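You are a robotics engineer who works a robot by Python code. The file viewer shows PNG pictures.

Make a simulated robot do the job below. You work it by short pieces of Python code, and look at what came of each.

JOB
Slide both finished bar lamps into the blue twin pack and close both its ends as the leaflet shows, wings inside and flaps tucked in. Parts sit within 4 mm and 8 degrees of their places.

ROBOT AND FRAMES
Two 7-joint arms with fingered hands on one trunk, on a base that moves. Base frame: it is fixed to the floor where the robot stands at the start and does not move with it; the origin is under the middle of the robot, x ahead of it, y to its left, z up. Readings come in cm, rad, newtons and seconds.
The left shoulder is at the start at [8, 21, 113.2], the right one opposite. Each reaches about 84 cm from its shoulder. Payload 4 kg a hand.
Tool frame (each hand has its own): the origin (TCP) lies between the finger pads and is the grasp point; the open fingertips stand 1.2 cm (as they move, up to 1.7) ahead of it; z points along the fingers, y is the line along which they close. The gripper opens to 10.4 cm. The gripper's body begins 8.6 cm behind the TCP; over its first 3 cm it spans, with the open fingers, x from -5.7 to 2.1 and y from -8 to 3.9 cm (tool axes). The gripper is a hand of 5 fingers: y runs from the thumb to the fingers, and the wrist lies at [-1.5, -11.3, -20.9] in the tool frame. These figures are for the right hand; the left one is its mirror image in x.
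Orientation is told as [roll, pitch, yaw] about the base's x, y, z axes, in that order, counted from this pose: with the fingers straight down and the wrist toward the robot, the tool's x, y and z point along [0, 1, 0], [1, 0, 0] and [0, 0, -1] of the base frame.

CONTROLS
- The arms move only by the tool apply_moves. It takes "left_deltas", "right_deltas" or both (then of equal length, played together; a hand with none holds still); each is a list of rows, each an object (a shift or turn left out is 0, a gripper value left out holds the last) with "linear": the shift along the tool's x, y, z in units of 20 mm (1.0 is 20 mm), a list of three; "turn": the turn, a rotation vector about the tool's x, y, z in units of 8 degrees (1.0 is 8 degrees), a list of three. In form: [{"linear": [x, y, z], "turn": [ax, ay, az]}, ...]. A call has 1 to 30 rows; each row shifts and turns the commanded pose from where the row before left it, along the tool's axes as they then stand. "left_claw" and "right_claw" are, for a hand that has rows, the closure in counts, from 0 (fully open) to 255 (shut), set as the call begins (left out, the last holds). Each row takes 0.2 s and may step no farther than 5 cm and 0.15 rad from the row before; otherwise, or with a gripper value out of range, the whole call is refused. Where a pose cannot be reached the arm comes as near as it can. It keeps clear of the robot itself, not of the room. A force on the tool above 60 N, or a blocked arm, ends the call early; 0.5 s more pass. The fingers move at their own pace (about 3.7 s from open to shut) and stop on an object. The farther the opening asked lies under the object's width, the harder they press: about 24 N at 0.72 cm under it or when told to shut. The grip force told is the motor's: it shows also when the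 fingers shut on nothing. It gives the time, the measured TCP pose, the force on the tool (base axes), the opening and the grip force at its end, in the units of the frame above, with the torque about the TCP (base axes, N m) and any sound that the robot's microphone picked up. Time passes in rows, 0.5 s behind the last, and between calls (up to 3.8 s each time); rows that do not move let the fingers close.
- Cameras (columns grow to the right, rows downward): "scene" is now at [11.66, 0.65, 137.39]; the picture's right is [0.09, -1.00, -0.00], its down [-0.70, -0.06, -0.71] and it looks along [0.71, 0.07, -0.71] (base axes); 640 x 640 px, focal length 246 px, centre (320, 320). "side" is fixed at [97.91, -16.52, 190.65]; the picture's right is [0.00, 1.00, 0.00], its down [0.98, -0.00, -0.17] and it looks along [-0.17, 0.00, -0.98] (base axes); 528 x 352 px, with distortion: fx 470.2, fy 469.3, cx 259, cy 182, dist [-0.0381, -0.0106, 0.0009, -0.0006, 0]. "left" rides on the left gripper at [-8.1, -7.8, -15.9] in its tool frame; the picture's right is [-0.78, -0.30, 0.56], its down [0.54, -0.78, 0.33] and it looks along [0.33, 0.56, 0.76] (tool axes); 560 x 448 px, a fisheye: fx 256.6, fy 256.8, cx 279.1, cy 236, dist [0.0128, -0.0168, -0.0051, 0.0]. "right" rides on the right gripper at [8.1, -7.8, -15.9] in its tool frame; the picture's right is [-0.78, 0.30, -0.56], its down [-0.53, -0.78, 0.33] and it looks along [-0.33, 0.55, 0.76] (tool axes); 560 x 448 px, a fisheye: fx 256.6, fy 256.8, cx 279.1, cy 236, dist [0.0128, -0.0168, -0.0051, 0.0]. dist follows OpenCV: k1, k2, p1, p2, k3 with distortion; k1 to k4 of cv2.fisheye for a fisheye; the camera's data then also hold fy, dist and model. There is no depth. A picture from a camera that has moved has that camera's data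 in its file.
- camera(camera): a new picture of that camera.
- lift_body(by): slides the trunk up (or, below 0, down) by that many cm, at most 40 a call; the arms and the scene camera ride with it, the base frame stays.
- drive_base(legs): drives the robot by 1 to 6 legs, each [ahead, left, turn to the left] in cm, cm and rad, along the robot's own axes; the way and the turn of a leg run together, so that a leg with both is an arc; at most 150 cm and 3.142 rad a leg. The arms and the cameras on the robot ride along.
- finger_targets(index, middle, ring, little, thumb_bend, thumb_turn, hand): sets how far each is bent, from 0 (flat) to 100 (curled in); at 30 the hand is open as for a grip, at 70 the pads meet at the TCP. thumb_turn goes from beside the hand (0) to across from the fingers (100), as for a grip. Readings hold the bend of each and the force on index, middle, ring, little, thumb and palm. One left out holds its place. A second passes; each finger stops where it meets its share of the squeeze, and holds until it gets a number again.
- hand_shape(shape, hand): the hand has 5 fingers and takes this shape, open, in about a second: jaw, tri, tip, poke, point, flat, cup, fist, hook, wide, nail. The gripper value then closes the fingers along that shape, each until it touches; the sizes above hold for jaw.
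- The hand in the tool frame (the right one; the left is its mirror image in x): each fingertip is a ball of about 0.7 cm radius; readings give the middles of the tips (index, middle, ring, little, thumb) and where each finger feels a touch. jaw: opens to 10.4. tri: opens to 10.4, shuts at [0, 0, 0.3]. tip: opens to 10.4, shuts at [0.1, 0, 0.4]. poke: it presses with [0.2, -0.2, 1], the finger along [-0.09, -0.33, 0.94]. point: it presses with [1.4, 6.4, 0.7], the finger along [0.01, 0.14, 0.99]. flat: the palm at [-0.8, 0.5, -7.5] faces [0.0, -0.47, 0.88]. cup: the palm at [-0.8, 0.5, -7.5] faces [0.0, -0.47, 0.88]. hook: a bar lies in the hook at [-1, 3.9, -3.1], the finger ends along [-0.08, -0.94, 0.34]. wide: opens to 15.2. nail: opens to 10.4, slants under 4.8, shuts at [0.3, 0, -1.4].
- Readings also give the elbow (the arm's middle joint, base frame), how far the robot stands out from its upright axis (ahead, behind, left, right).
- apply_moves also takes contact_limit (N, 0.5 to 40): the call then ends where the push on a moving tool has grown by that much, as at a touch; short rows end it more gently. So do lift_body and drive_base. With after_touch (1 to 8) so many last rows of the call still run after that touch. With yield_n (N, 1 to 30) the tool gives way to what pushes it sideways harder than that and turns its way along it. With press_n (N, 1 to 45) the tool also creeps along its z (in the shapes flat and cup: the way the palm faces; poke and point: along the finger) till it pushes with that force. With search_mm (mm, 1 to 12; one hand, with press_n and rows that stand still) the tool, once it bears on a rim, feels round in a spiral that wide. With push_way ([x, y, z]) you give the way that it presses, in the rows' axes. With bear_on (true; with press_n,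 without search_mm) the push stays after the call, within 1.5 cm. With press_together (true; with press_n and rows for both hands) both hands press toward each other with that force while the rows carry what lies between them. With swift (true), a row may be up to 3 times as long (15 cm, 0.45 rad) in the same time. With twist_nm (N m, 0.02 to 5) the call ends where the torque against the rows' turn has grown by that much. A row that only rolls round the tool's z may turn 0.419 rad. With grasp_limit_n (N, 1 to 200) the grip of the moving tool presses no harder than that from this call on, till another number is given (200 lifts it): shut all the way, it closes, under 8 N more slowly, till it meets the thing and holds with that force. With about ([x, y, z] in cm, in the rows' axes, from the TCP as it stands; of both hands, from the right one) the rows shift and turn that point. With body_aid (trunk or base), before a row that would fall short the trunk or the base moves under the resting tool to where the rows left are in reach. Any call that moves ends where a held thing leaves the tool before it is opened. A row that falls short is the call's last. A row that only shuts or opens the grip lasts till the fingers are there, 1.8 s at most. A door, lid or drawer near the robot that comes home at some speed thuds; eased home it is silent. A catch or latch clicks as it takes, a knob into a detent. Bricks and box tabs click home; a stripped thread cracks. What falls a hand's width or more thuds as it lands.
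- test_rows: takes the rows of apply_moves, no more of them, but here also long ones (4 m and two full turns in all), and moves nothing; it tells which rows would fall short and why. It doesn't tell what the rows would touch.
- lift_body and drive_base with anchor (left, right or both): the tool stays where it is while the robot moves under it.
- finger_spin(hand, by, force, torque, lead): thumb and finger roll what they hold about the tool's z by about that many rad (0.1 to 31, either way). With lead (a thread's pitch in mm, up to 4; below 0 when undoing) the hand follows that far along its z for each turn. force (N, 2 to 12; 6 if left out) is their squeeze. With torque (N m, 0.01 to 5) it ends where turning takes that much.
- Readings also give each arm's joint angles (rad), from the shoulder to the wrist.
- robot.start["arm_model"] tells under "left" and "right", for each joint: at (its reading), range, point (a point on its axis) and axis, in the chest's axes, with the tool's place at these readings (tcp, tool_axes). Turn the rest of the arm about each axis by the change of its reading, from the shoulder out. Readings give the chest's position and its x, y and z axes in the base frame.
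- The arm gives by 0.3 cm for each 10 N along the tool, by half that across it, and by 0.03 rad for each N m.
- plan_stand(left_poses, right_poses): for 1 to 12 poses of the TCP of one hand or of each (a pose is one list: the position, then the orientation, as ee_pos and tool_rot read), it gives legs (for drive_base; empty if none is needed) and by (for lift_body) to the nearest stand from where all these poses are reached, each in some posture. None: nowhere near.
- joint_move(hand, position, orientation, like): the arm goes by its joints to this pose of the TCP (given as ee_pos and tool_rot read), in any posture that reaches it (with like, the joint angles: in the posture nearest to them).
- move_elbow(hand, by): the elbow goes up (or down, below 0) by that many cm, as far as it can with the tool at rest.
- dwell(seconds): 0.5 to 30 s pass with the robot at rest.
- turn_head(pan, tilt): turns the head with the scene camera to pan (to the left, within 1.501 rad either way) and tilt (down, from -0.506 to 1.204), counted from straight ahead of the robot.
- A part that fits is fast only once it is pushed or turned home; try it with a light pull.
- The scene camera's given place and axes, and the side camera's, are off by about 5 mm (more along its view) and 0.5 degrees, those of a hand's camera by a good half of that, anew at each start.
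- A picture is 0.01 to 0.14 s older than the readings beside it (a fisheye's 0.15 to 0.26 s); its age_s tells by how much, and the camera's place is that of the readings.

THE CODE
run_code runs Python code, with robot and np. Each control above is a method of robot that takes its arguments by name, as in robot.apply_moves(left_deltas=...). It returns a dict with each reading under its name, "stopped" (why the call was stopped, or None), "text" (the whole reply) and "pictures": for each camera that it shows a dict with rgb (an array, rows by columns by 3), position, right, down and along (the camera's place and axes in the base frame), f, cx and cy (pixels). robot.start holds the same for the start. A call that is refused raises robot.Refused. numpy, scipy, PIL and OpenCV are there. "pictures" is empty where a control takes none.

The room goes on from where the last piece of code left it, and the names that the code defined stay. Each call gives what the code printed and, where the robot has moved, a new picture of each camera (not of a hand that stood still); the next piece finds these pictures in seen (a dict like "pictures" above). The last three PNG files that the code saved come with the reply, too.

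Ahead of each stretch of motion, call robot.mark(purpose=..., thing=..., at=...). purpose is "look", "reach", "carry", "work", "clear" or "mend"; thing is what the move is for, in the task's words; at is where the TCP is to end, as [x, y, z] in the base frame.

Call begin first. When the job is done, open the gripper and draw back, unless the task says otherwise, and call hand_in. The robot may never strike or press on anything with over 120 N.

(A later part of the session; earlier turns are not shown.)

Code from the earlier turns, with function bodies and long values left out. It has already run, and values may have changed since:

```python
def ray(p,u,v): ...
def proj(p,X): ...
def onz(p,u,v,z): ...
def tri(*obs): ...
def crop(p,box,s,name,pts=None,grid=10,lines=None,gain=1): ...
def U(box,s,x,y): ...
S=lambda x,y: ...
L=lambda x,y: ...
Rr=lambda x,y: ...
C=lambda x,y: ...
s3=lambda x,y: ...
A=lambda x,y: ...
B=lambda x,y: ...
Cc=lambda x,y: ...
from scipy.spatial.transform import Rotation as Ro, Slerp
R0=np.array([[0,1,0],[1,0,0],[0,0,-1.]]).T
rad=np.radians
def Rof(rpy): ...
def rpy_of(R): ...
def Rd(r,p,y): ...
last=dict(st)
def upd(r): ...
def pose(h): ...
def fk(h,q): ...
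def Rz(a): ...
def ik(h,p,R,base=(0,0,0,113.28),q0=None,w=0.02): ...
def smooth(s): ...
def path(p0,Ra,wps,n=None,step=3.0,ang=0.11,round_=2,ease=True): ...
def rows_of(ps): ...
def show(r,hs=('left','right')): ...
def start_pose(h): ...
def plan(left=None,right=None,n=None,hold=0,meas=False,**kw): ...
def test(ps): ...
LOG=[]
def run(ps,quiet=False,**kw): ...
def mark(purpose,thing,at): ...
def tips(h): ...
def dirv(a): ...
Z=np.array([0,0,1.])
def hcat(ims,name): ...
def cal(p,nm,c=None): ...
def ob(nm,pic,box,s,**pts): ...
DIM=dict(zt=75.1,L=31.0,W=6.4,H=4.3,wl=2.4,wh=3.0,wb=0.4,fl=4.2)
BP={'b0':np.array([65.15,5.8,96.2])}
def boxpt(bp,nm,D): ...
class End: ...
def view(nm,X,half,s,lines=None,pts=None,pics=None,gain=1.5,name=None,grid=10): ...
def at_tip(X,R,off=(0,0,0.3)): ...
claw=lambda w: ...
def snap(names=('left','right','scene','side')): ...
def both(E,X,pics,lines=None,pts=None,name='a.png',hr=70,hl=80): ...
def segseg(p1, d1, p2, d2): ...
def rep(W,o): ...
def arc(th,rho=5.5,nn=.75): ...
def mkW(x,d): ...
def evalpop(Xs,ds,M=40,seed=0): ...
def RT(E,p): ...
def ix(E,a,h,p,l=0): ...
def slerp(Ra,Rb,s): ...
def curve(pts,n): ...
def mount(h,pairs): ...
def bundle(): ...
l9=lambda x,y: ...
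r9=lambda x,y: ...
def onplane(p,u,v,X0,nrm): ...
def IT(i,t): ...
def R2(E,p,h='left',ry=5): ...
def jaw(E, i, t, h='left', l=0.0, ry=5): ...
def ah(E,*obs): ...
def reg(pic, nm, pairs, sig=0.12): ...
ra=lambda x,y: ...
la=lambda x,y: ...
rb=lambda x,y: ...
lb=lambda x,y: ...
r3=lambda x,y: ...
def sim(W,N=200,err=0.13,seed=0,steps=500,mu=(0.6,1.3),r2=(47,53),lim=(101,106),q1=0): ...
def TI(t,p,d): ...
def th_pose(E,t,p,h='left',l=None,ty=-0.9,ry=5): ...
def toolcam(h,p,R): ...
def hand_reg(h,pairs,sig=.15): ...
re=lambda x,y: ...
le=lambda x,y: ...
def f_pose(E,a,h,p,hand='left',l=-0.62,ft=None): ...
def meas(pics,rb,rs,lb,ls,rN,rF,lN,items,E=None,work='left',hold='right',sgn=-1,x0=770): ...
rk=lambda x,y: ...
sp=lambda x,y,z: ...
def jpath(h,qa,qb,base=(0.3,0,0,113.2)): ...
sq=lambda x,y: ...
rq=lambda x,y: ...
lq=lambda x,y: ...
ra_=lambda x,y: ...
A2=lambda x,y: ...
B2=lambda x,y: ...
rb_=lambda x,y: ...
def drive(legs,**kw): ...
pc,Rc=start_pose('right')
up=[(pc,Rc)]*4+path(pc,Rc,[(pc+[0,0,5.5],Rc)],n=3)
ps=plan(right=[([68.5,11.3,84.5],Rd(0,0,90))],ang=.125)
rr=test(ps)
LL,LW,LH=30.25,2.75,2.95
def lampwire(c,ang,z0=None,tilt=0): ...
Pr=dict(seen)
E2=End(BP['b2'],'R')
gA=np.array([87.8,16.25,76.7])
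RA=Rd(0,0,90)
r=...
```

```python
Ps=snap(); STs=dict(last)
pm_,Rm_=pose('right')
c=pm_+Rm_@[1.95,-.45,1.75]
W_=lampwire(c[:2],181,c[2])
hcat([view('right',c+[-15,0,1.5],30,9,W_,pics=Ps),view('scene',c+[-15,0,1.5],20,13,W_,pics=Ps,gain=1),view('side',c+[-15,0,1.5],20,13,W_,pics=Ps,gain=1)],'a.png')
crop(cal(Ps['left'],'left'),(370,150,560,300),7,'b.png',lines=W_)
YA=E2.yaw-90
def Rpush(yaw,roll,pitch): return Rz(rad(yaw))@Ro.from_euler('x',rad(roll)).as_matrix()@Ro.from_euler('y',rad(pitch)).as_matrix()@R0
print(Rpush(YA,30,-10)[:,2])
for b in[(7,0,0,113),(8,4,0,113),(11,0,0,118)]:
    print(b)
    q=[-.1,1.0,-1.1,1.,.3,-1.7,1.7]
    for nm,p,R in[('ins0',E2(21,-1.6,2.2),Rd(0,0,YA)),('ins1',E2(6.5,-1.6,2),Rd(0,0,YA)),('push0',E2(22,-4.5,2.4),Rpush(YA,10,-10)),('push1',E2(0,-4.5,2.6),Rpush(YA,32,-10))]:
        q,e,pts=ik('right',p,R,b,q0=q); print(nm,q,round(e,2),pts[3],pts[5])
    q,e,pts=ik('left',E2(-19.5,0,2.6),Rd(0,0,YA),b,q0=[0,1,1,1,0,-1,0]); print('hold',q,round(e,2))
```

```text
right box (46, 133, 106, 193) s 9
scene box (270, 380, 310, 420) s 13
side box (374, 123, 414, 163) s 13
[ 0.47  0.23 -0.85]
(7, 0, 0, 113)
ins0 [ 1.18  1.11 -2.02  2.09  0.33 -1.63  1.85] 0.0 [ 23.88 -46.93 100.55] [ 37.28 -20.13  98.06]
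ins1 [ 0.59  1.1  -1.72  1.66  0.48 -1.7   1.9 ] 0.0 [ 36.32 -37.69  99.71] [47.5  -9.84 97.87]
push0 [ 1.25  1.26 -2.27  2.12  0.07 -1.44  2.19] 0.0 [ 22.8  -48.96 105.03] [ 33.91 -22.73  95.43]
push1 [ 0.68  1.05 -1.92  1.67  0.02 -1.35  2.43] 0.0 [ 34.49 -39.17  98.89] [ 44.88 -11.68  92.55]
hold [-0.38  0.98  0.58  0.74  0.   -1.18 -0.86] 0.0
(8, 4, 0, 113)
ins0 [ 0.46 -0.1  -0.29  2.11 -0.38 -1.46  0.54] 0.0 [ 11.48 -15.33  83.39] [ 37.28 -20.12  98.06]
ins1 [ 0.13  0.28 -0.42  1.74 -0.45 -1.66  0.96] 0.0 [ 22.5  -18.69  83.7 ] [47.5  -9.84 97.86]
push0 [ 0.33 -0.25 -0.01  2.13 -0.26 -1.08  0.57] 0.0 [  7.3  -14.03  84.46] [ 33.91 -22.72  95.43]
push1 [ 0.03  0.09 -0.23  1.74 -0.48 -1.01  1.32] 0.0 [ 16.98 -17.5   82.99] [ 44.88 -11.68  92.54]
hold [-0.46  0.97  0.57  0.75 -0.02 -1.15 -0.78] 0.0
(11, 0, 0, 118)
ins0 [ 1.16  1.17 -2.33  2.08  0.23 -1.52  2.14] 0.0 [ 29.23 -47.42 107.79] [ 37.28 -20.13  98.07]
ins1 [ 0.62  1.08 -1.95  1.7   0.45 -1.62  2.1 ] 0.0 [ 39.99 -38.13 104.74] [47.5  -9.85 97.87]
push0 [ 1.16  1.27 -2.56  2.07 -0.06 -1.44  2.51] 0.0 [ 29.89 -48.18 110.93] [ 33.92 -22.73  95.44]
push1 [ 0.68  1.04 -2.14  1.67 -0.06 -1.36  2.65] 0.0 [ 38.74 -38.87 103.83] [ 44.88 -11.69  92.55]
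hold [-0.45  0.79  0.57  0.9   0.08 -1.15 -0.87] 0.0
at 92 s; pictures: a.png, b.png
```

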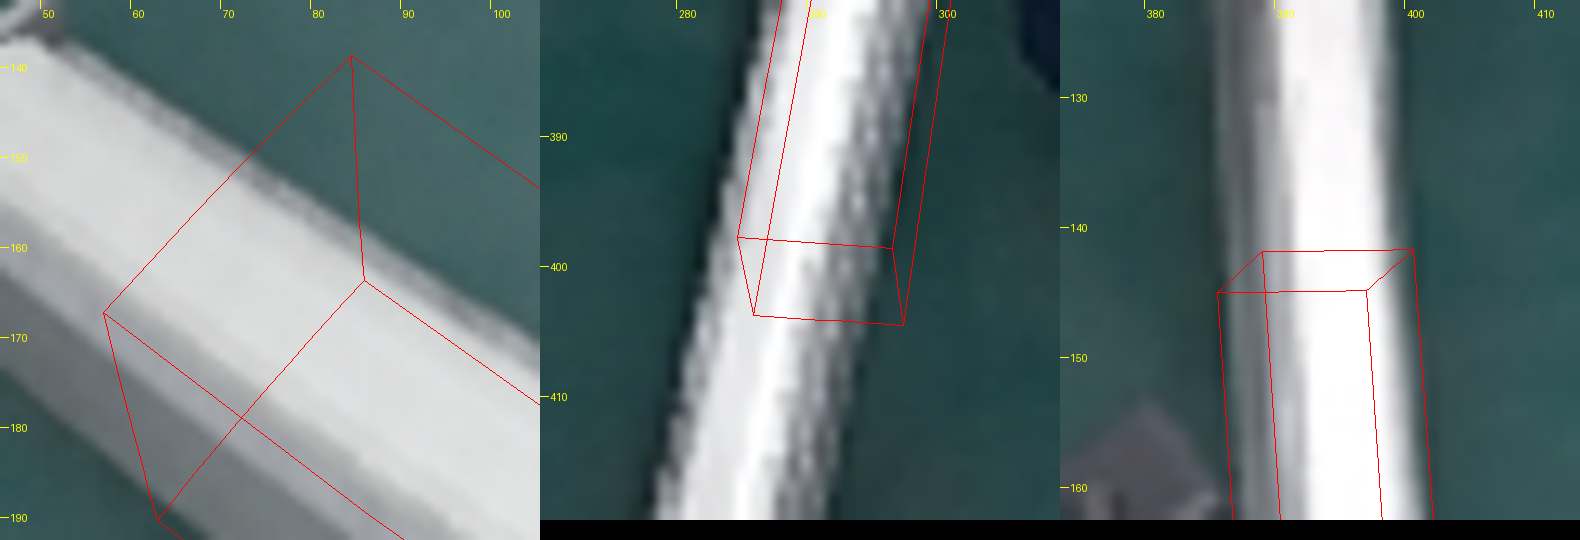

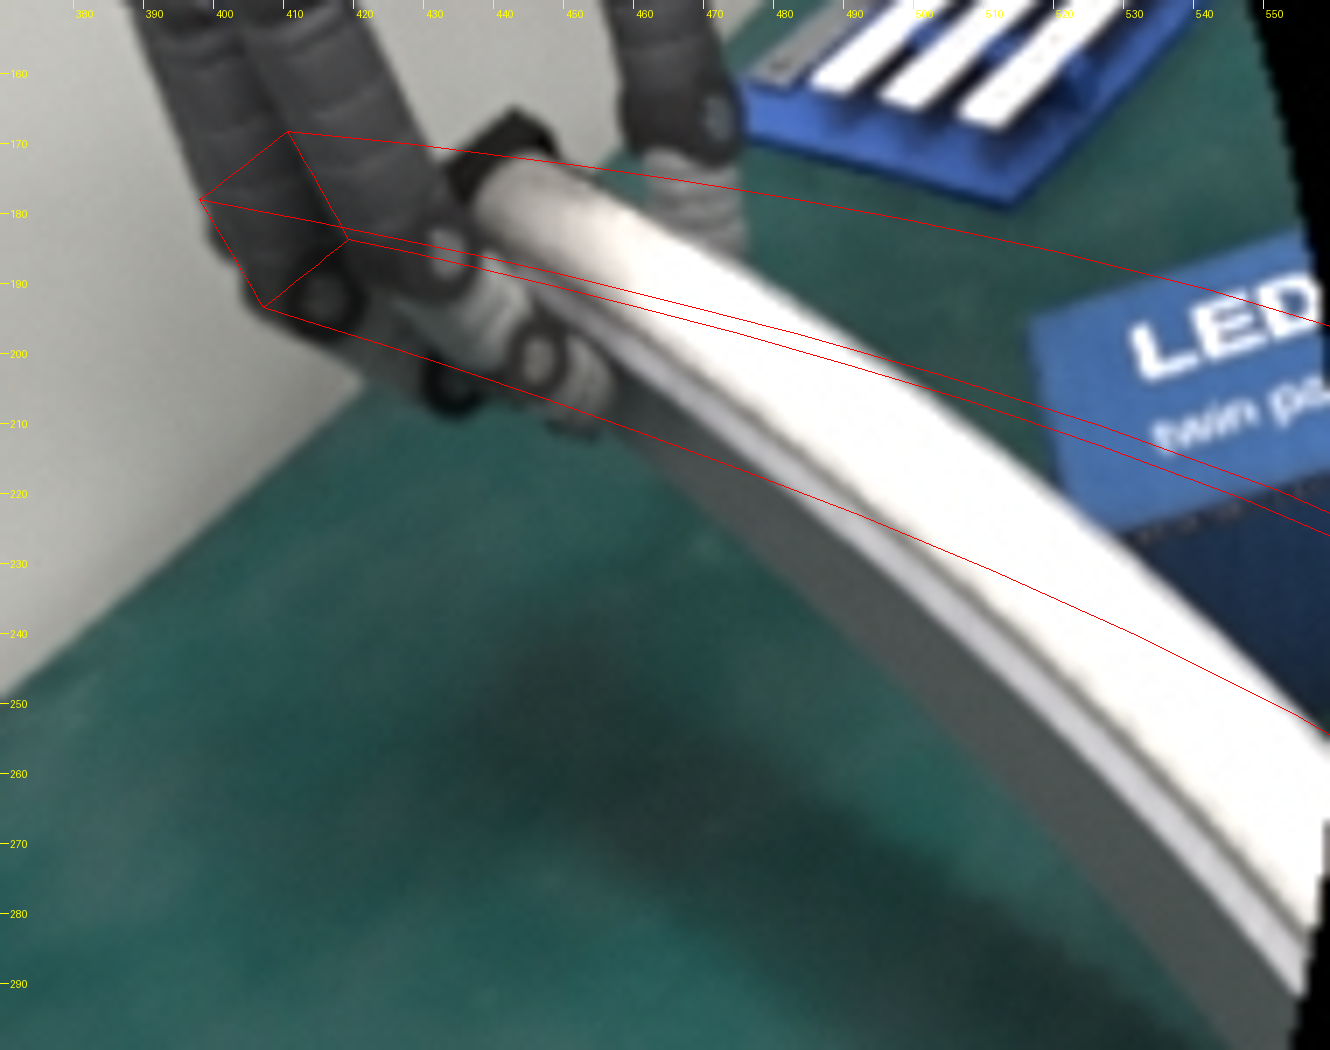

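```python
r=upd(robot.dwell(seconds=0.5)); show(r,['right'])
Pt=snap()
hcat([crop(Ps['right'],(20,120,80,180),9,None,gain=1.4),crop(Pt['right'],(20,120,80,180),9,None,gain=1.4)],'a.png')
hcat([crop(Pt['scene'],(260,425,300,465),13,None),crop(Pt['side'],(374,100,414,140),13,None),crop(Pt['left'],(420,150,470,200),11,None,gain=1.5)],'b.png')
print(LOG[-2]['text'])
```

```text
t 92.3 stopped: None
right pos [87.09, 16.14, 84.08] rot [-0.2  0.2 90.2] F [0.4, -0.2, -2.0] T [-0.01, -0.16, -0.01] w 1.66 gf 18.2 ff [8.8, 5.9, 3.4, 0.4, 18.3, 0.0] q [-0.009, 1.196, -1.093, 0.88, 1.456, -1.225, -0.871] elb [68.05, -16.93, 100.91]
  | right_touch: [[0.66, 1.02, 0.38], [-1.08, 0.96, 0.34], [-2.7, 0.69, 0.02], -, [0.01, -1.82, 0.3]]
  | robot x, y, heading: [32.53, 5.43, 0.002]
  | chest position: [32.67, 5.55, 112.93]
t: 90.1
left_ee_pos: [80.42, 35.32, 91.0]
left_tool_rot: [0.0, -0.703, -0.146]
left_ft_force: [0.2, 0.6, -1.2]
left_mean force: [0.11, 0.0, -0.05]
left_wrist_torque: [-0.01, 0.02, 0.0]
left_gripper_width: 9.4
left_finger_force: 0.2
left_shape: jaw
left_bend: [33.0, 34.0, 33.0, 33.0, 34.0, 98.0]
left_finger forces: [0.0, 0.1, 0.0, 0.1, 0.0, 0.1]
left_fingertips: [[-0.67, 5.54, 0.38], [1.16, 5.32, 0.36], [2.7, 5.61, 0.03], [4.3, 5.41, -1.87], [-0.05, -5.61, 0.31]]
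left_joint angles: [-1.018, -0.468, 1.386, 2.105, 0.956, -0.672, -0.431]
left_elbow: [31.56, 36.89, 86.49]
right_ee_pos: [87.94, 16.26, 76.74]
right_tool_rot: [0.002, 0.004, 1.578]
right_ft_force: [-1.2, 0.1, 0.2]
right_mean force: [0.1, -0.17, 0.03]
right_wrist_torque: [0.02, -0.02, 0.1]
right_gripper_width: 1.79
right_finger_force: 18.2
right_shape: jaw
right_bend: [65.0, 65.0, 66.0, 68.0, 58.0, 100.0]
right_finger forces: [8.7, 4.3, 3.6, 1.5, 18.1, 0.0]
right_fingertips: [[0.6, 1.43, 0.42], [-1.17, 1.41, 0.39], [-2.83, 1.3, 0.13], [-4.26, 1.21, -1.23], [0.07, -2.3, 0.32]]
right_touch: [[0.6, 0.86, 0.43], [-1.13, 0.96, 0.41], [-2.76, 0.79, 0.11], [-4.06, 0.7, -1.17], [0.09, -1.78, 0.32]]
right_joint angles: [-0.082, 1.108, -1.077, 0.686, 1.461, -1.124, -1.051]
right_elbow: [66.86, -15.19, 98.8]
right joints allow a turn about the tool's z of: [2.618, -0.349]
trunk travel left (down, up): [-50.6, 33.4]
robot x, y, heading: [32.53, 5.43, 0.002]
stands out: [62.0, 27.0, 39.7, 28.2]
chest position: [32.66, 5.58, 113.13]
chest axes: [[1.0, 0.0002, -0.0024], [-0.0002, 1.0, -0.0009], [0.0024, 0.0009, 1.0]]
head pan, tilt: [0.091, 0.78]
at 92 s; pictures: scene, side, a.png, b.png
```

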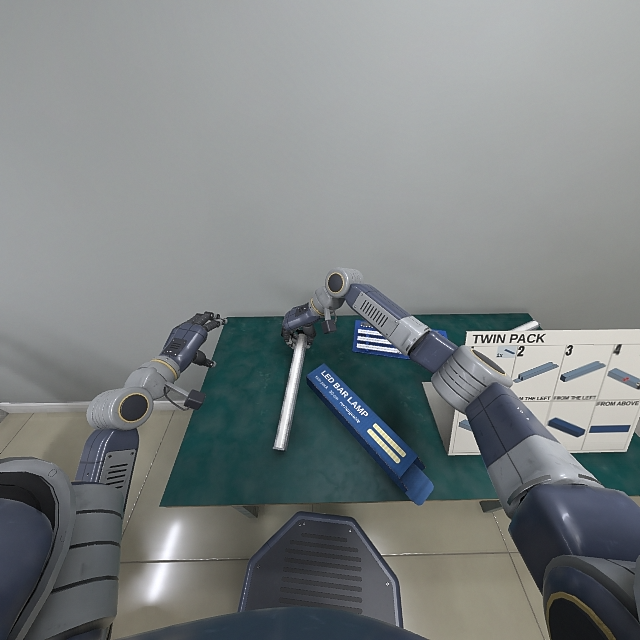

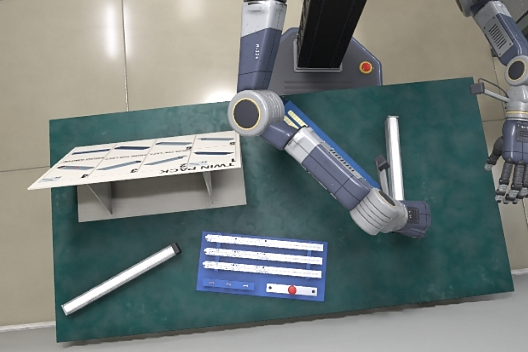

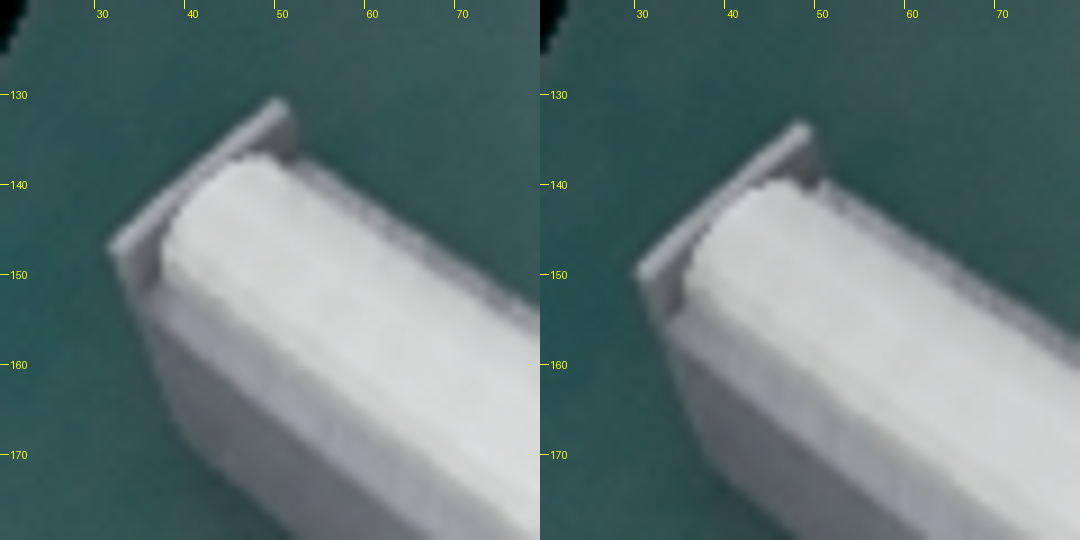

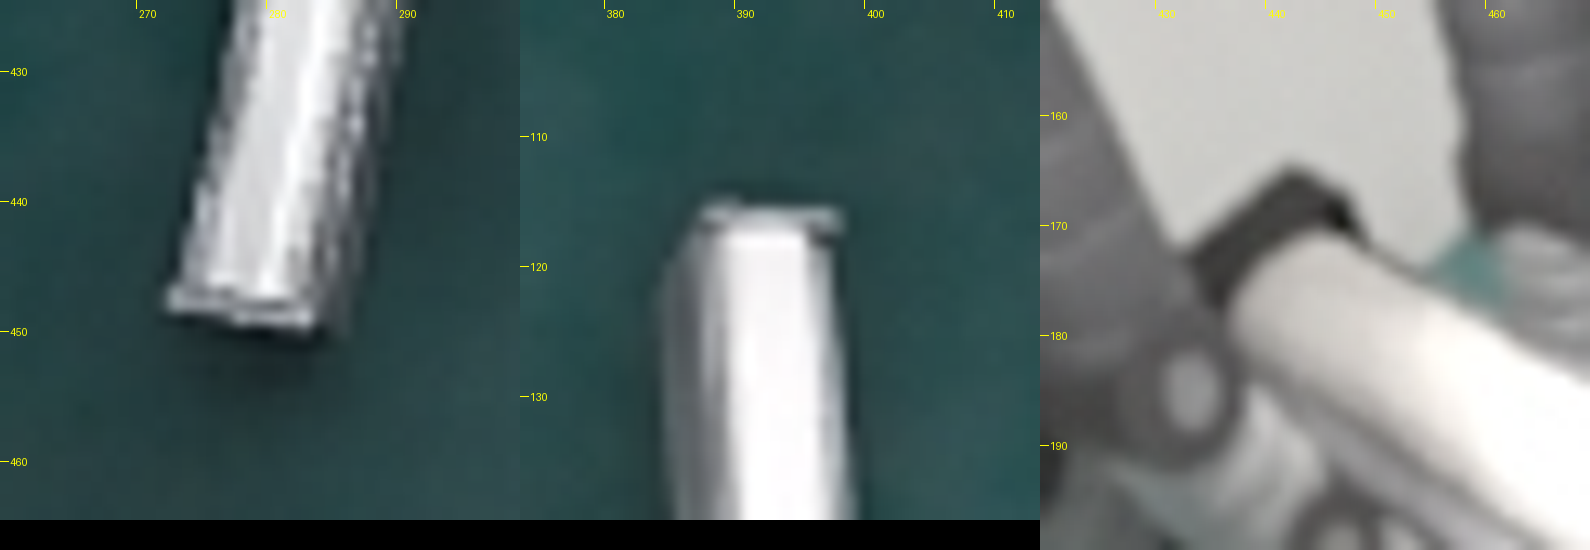

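```python
tR=cal(Pt['right'],'right'); tC=cal(Pt['scene'],'scene'); tS=cal(Pt['side'],'side'); tL=cal(Pt['left'],'left')
rt=lambda x,y:(tR,*U((20,120),9,x-540,y)); ct=lambda x,y:(tC,*U((260,425),13,x,y)); s_t=lambda x,y:(tS,*U((374,100),13,x-520,y)); lt=lambda x,y:(tL,*U((420,150),11,x-1040,y))
n1,e1=tri(rt(633,270),ct(315,330),s_t(702,203)); n2,e2=tri(rt(801,118),ct(165,310),s_t(842,210)); print(n1,e1,n2,e2)
pm_,Rm_=pose('right'); nose=(n1+n2)/2; print('nose top in tool',Rm_.T@(nose-pm_))
o,d=ray(*lt(1235,203))
for t in np.arange(20,45,1.):
    X=o+t*d
    if abs(np.linalg.norm(X-nose)-LL)<1.0: print(X,np.linalg.norm(X-nose),Rm_.T@(X-pm_))
for x in LOG[-3:]:
    print([k for k in x['pictures']])
hcat([crop(x['pictures']['right'],(0,100,330,380),1.6,None,gain=1.4,grid=0) for x in LOG[-3:]],'a.png')
hcat([crop(x['pictures']['side'],(330,90,460,300),4,None,gain=1.2,grid=0) for x in LOG[-3:] if 'side' in x['pictures']]+[crop(Pr['side'],(330,90,460,300),4,None,gain=1.2,grid=0)],'b.png')
```

```text
[61.2  16.09 78.13] [0.07, 0.06, 0.02] [61.31 18.79 78.05] [0.07, 0.1, 0.05]
nose top in tool [25.85  1.41  5.91]
[89.54 15.8  86.91] 29.67481195431502 [-2.46 -0.36 -2.82]
[90.38 15.36 86.57] 30.400722291028025 [-3.29 -0.8  -2.48]
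[91.21 14.92 86.23] 31.141826650157498 [-4.12 -1.24 -2.13]
[]
[]
[]
Traceback (most recent call last):
  File "code75", line 12, in <module>
    hcat([crop(x['pictures']['right'],(0,100,330,380),1.6,None,gain=1.4,grid=0) for x in LOG[-3:]],'a.png')
               ~~~~~~~~~~~~~^^^^^^^^^
KeyError: 'right'
at 92 s; pictures: none, as the robot has not moved
```

```python
mark('mend','first bar lamp',gA)
r=run(plan(right=[(gA+[-.3,0,4],RA),(gA+[0,0,0.05],RA)],step=1.5))
print(last['right_fingertips'])
Pu=snap(); STu=dict(last)
hcat([crop(Pu['right'],(0,100,330,380),3,None,gain=1.4,grid=20),crop(Pu['side'],(330,90,460,300),4,None,gain=1.2,grid=20)],'a.png')
crop(Pu['left'],(380,180,540,320),7,'b.png',gain=1.5)
```

```text
right err [ 0.09 -0.14 -0.01] [-0.12  0.52  0.24]
t 93.9 stopped: None
right pos [87.89, 16.11, 76.74] rot [ 0.5  0.1 90.2] F [0.0, -0.6, 0.3] T [0.05, 0.19, -0.04] w 1.65 gf 17.8 ff [11.2, 3.9, 2.1, 2.3, 19.0, 0.0] q [-0.075, 1.114, -1.096, 0.686, 1.482, -1.121, -1.049] elb [66.99, -15.2, 99.15]
  | right_touch: [[0.62, 1.11, 0.44], [-0.93, 0.84, 0.47], [-2.7, 0.81, 0.0], [-4.05, 0.72, -1.19], [-0.03, -1.82, 0.31]]
  | right joints allow a turn about the tool's z of: [2.618, -0.349]
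  | robot x, y, heading: [32.53, 5.43, 0.002]
  | chest position: [32.65, 5.54, 113.11]
[[0.6, 1.43, 0.42], [-0.95, 1.44, 0.42], [-2.65, 1.32, -0.02], [-4.37, 1.06, -1.27], [-0.03, -2.33, 0.27]]
at 94 s; pictures: scene, right, side, a.png, b.png
```

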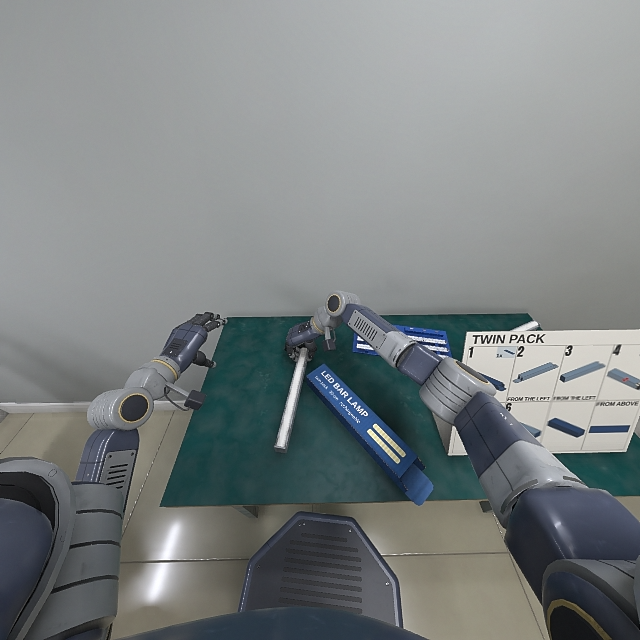

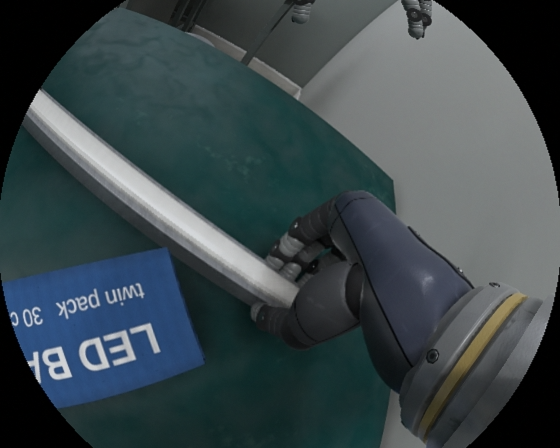

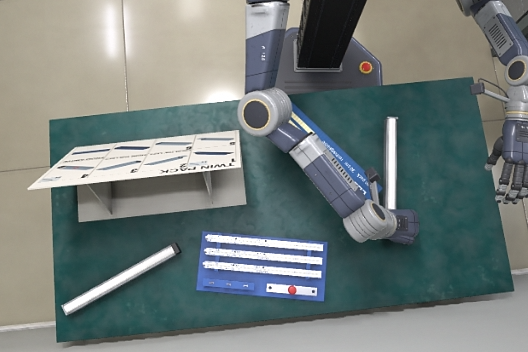

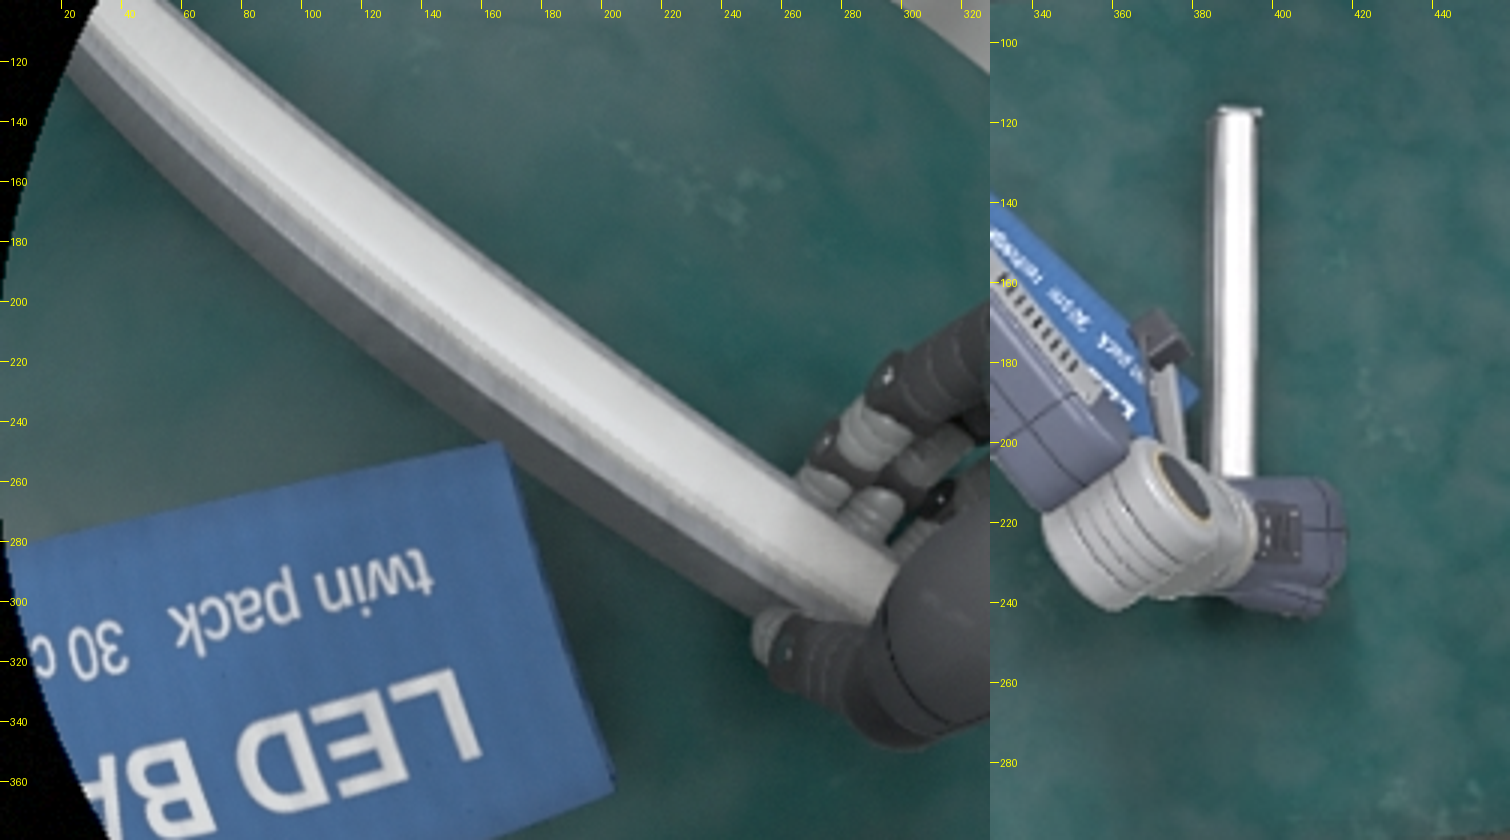

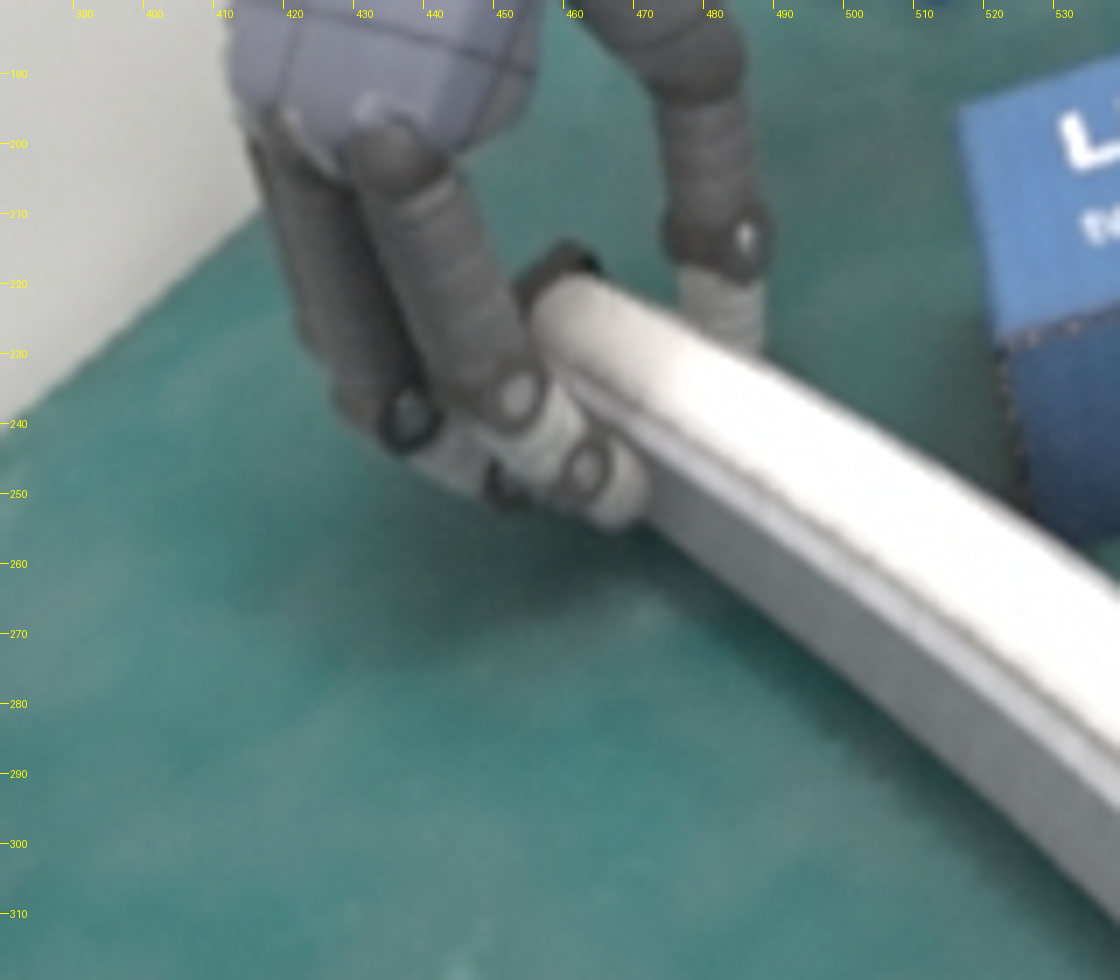

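```python
P0=snap()
from PIL import Image
for k in ['side','scene','right']:
    Image.fromarray(P0[k]['rgb']).resize((P0[k]['rgb'].shape[1]*2,P0[k]['rgb'].shape[0]*2),Image.LANCZOS).save(k+'.png')
```

```text
at 94 s; pictures: side.png, scene.png, right.png
```

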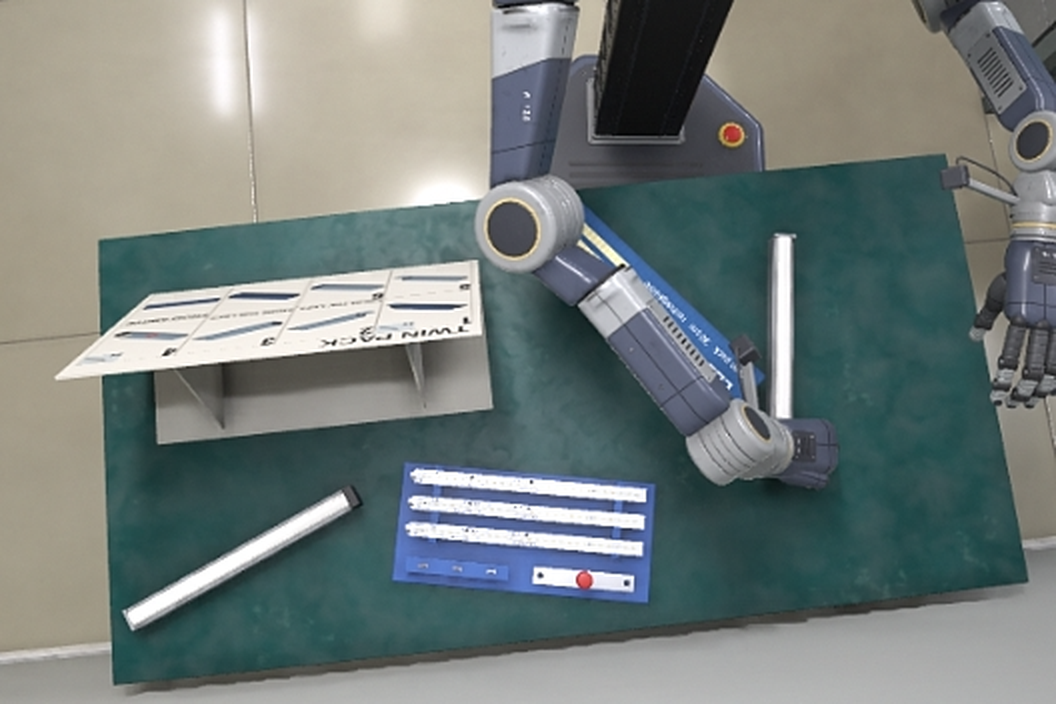

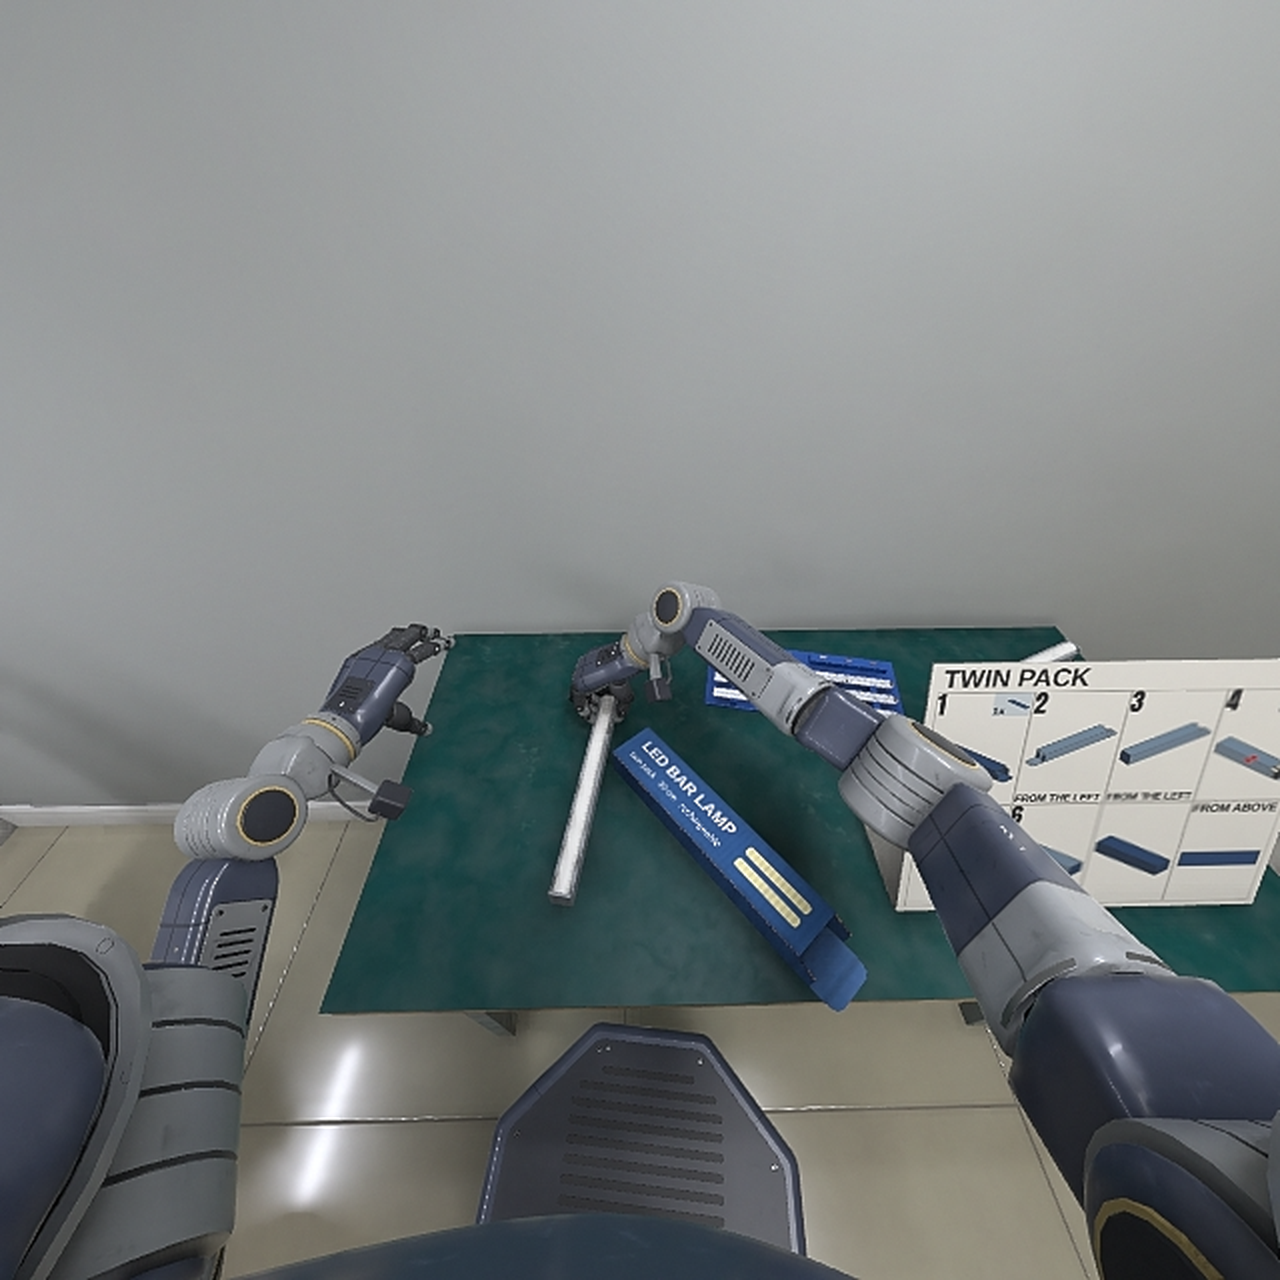

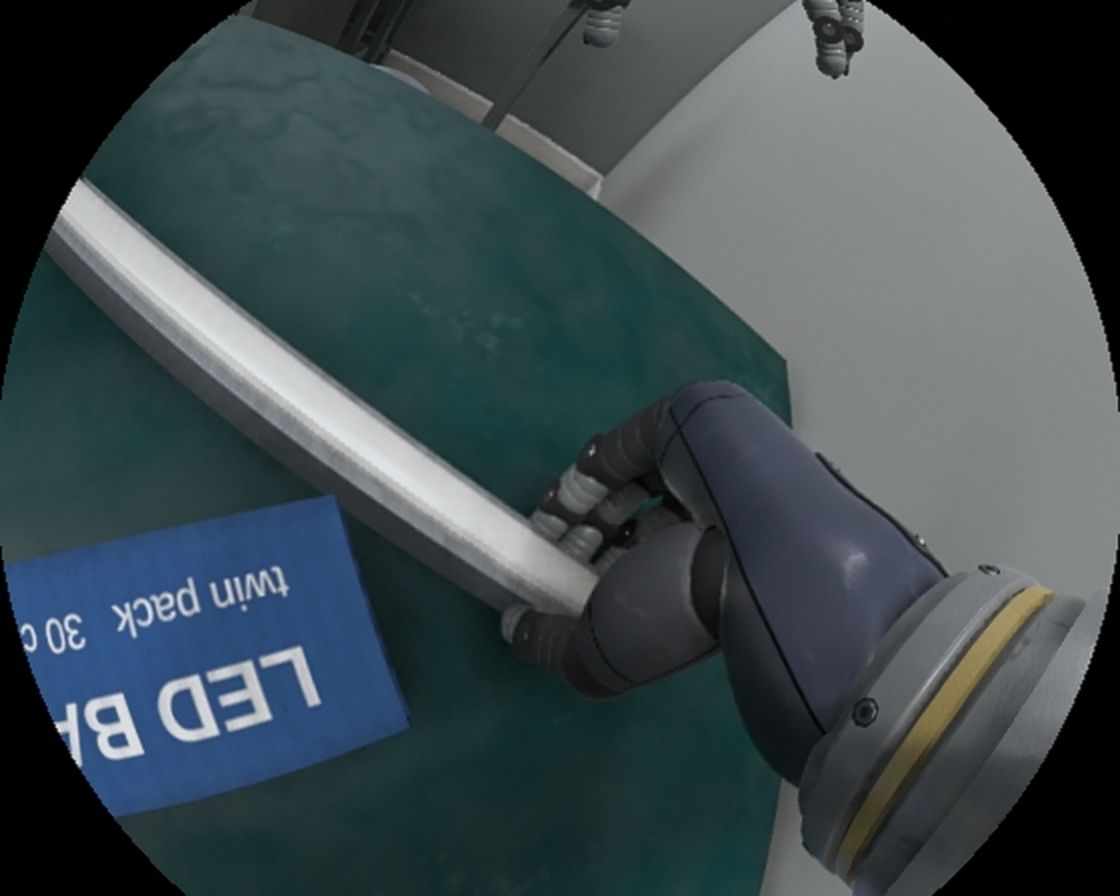

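```python
for r in LOG[-5:]:
    print(r['t'],r['stopped'],r['right_ee_pos'],'F',r['right_ft_force'],'T',r['right_wrist_torque'],'w',r['right_gripper_width'],'gf',r['right_finger_force'],r['right_finger forces'])
    print('   ',r['right_fingertips'])
    print('   ',[l for l in r['text'].split('\n') if 'touch' in l or 'sound' in l])
print(LOG[-1]['text'])
lw=lampwire((76.6,16.5),177)
hcat([view('side',(76,16,77),(40,80),5,lines=lw+E2.wire(),pics=P0),view('scene',(76,16,77),(50,80),5,lines=lw+E2.wire(),pics=P0)],'a.png')
view('right',(80,16,77),(200,150),3,lines=lw+E2.wire(),pics=P0,name='b.png')
```

```text
84.0 None [68.47, 11.28, 84.45] F [1.0, 1.0, -0.3] T [0.01, -0.02, 0.05] w 5.15 gf 0.1 [0.0, 0.0, 0.0, 0.0, 0.0, 0.0]
    [[0.58, 3.22, 0.4], [-1.16, 3.25, 0.41], [-2.88, 3.32, 0.02], [-4.32, 3.54, -1.17], [0.02, -3.46, 0.29]]
    []
87.9 None [87.94, 16.3, 76.75] F [-0.9, -0.6, -0.1] T [0.02, -0.03, 0.01] w 4.56 gf 0.1 [0.0, 0.0, 0.1, 0.0, 0.1, 0.1]
    [[0.67, 2.96, 0.38], [-1.07, 3.07, 0.39], [-2.77, 3.17, 0.0], [-4.32, 3.38, -1.36], [-0.01, -3.17, 0.27]]
    []
90.1 None [87.94, 16.26, 76.74] F [-1.2, 0.1, 0.2] T [0.02, -0.02, 0.1] w 1.79 gf 18.2 [8.7, 4.3, 3.6, 1.5, 18.1, 0.0]
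    [[0.6, 1.43, 0.42], [-1.17, 1.41, 0.39], [-2.83, 1.3, 0.13], [-4.26, 1.21, -1.23], [0.07, -2.3, 0.32]]
    ['right_touch: [[0.6, 0.86, 0.43], [-1.13, 0.96, 0.41], [-2.76, 0.79, 0.11], [-4.06, 0.7, -1.17], [0.09, -1.78, 0.32]]']
91.8 None [87.08, 16.13, 84.11] F [-0.2, -0.5, -1.5] T [-0.01, -0.15, 0.0] w 1.66 gf 18.0 [8.8, 5.9, 3.3, 0.3, 18.3, 0.0]
    [[0.6, 1.43, 0.42], [-1.04, 1.27, 0.3], [-2.67, 1.12, -0.01], [-4.26, 1.11, -1.17], [0.07, -2.3, 0.32]]
    ['right_touch: [[0.58, 1.01, 0.42], [-1.07, 0.92, 0.29], [-2.74, 0.72, -0.01], -, [0.04, -1.86, 0.33]]']
93.9 None [87.89, 16.11, 76.74] F [0.0, -0.6, 0.3] T [0.05, 0.19, -0.04] w 1.65 gf 17.8 [11.2, 3.9, 2.1, 2.3, 19.0, 0.0]
    [[0.6, 1.43, 0.42], [-0.95, 1.44, 0.42], [-2.65, 1.32, -0.02], [-4.37, 1.06, -1.27], [-0.03, -2.33, 0.27]]
    ['right_touch: [[0.62, 1.11, 0.44], [-0.93, 0.84, 0.47], [-2.7, 0.81, 0.0], [-4.05, 0.72, -1.19], [-0.03, -1.82, 0.31]]']
t: 93.9
left_ee_pos: [80.41, 35.31, 91.01]
left_tool_rot: [0.0, -0.703, -0.146]
left_ft_force: [-1.1, 0.3, 0.4]
left_wrist_torque: [0.0, 0.0, -0.04]
left_gripper_width: 9.4
left_finger_force: 0.0
left_shape: jaw
left_bend: [33.0, 34.0, 33.0, 33.0, 34.0, 98.0]
left_finger forces: [0.0, 0.0, 0.1, 0.0, 0.0, 0.0]
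left_fingertips: [[-0.67, 5.54, 0.38], [1.16, 5.32, 0.36], [2.7, 5.61, 0.03], [4.3, 5.41, -1.87], [-0.05, -5.61, 0.31]]
left_joint angles: [-1.018, -0.468, 1.384, 2.105, 0.956, -0.672, -0.433]
left_elbow: [31.74, 37.16, 86.53]
right_ee_pos: [87.89, 16.11, 76.74]
right_tool_rot: [0.009, 0.002, 1.575]
right_ft_force: [0.0, -0.6, 0.3]
right_wrist_torque: [0.05, 0.19, -0.04]
right_gripper_width: 1.65
right_finger_force: 17.8
right_shape: jaw
right_bend: [65.0, 65.0, 66.0, 68.0, 58.0, 100.0]
right_finger forces: [11.2, 3.9, 2.1, 2.3, 19.0, 0.0]
right_fingertips: [[0.6, 1.43, 0.42], [-0.95, 1.44, 0.42], [-2.65, 1.32, -0.02], [-4.37, 1.06, -1.27], [-0.03, -2.33, 0.27]]
right_touch: [[0.62, 1.11, 0.44], [-0.93, 0.84, 0.47], [-2.7, 0.81, 0.0], [-4.05, 0.72, -1.19], [-0.03, -1.82, 0.31]]
right_joint angles: [-0.075, 1.114, -1.096, 0.686, 1.482, -1.121, -1.049]
right_elbow: [66.99, -15.2, 99.15]
right joints allow a turn about the tool's z of: [2.618, -0.349]
trunk travel left (down, up): [-50.6, 33.4]
robot x, y, heading: [32.53, 5.43, 0.002]
stands out: [62.1, 27.0, 39.7, 28.3]
chest position: [32.65, 5.54, 113.11]
chest axes: [[1.0, 0.0002, -0.0023], [-0.0002, 1.0, -0.0008], [0.0023, 0.0008, 1.0]]
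head pan, tilt: [0.091, 0.78]
side box (348, 93, 428, 253) s 5
scene box (244, 312, 344, 472) s 5
right box (-17, 77, 383, 377) s 3
at 94 s; pictures: a.png, b.png
```

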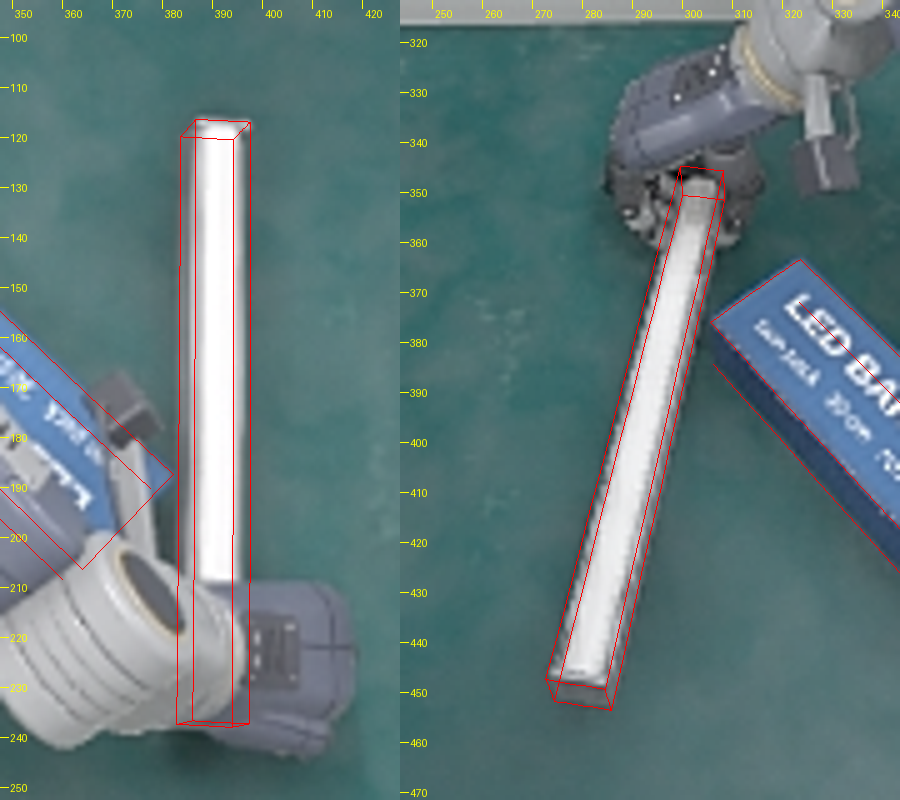

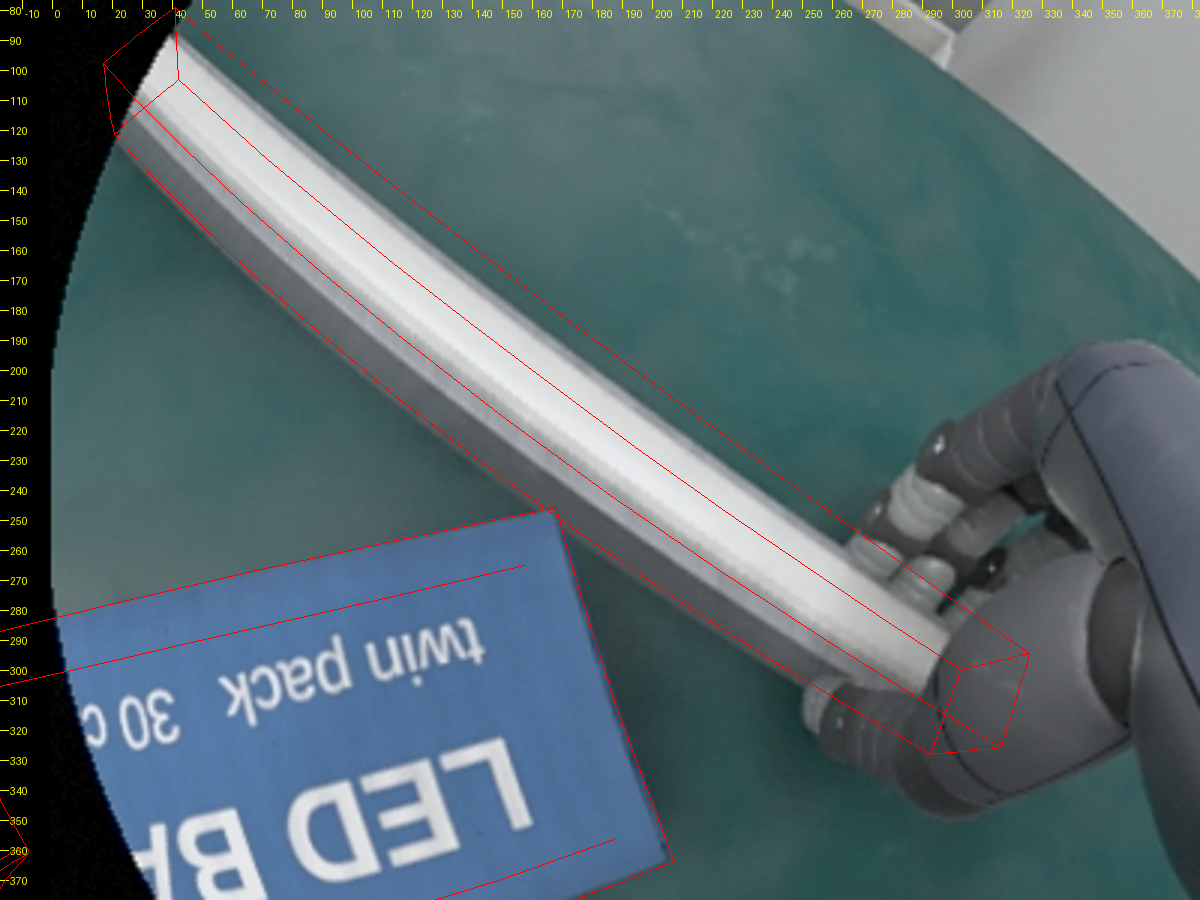

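```python
ims=[];im2=[]
for r in LOG[-4:]:
    print(r['t'],list(r['pictures'].keys()))
    if 'side' in r['pictures']:
        ims.append(crop(cal(r['pictures']['side'],'side'),(350,100,430,300),4,None,gain=1.3))
    if 'right' in r['pictures']:
        im2.append(crop(cal(r['pictures']['right'],'right'),(20,80,400,400),1.3,None,gain=1.5,grid=0))
hcat(ims,'a.png'); hcat(im2,'b.png')
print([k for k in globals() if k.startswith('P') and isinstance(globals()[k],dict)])
```

```text
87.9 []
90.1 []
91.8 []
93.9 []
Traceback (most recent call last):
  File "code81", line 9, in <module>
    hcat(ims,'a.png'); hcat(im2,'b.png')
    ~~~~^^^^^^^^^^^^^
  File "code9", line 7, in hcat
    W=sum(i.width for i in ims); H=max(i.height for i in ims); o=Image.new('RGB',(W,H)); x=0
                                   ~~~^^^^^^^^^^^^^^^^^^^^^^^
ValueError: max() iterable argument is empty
at 94 s; pictures: none, as the robot has not moved
```

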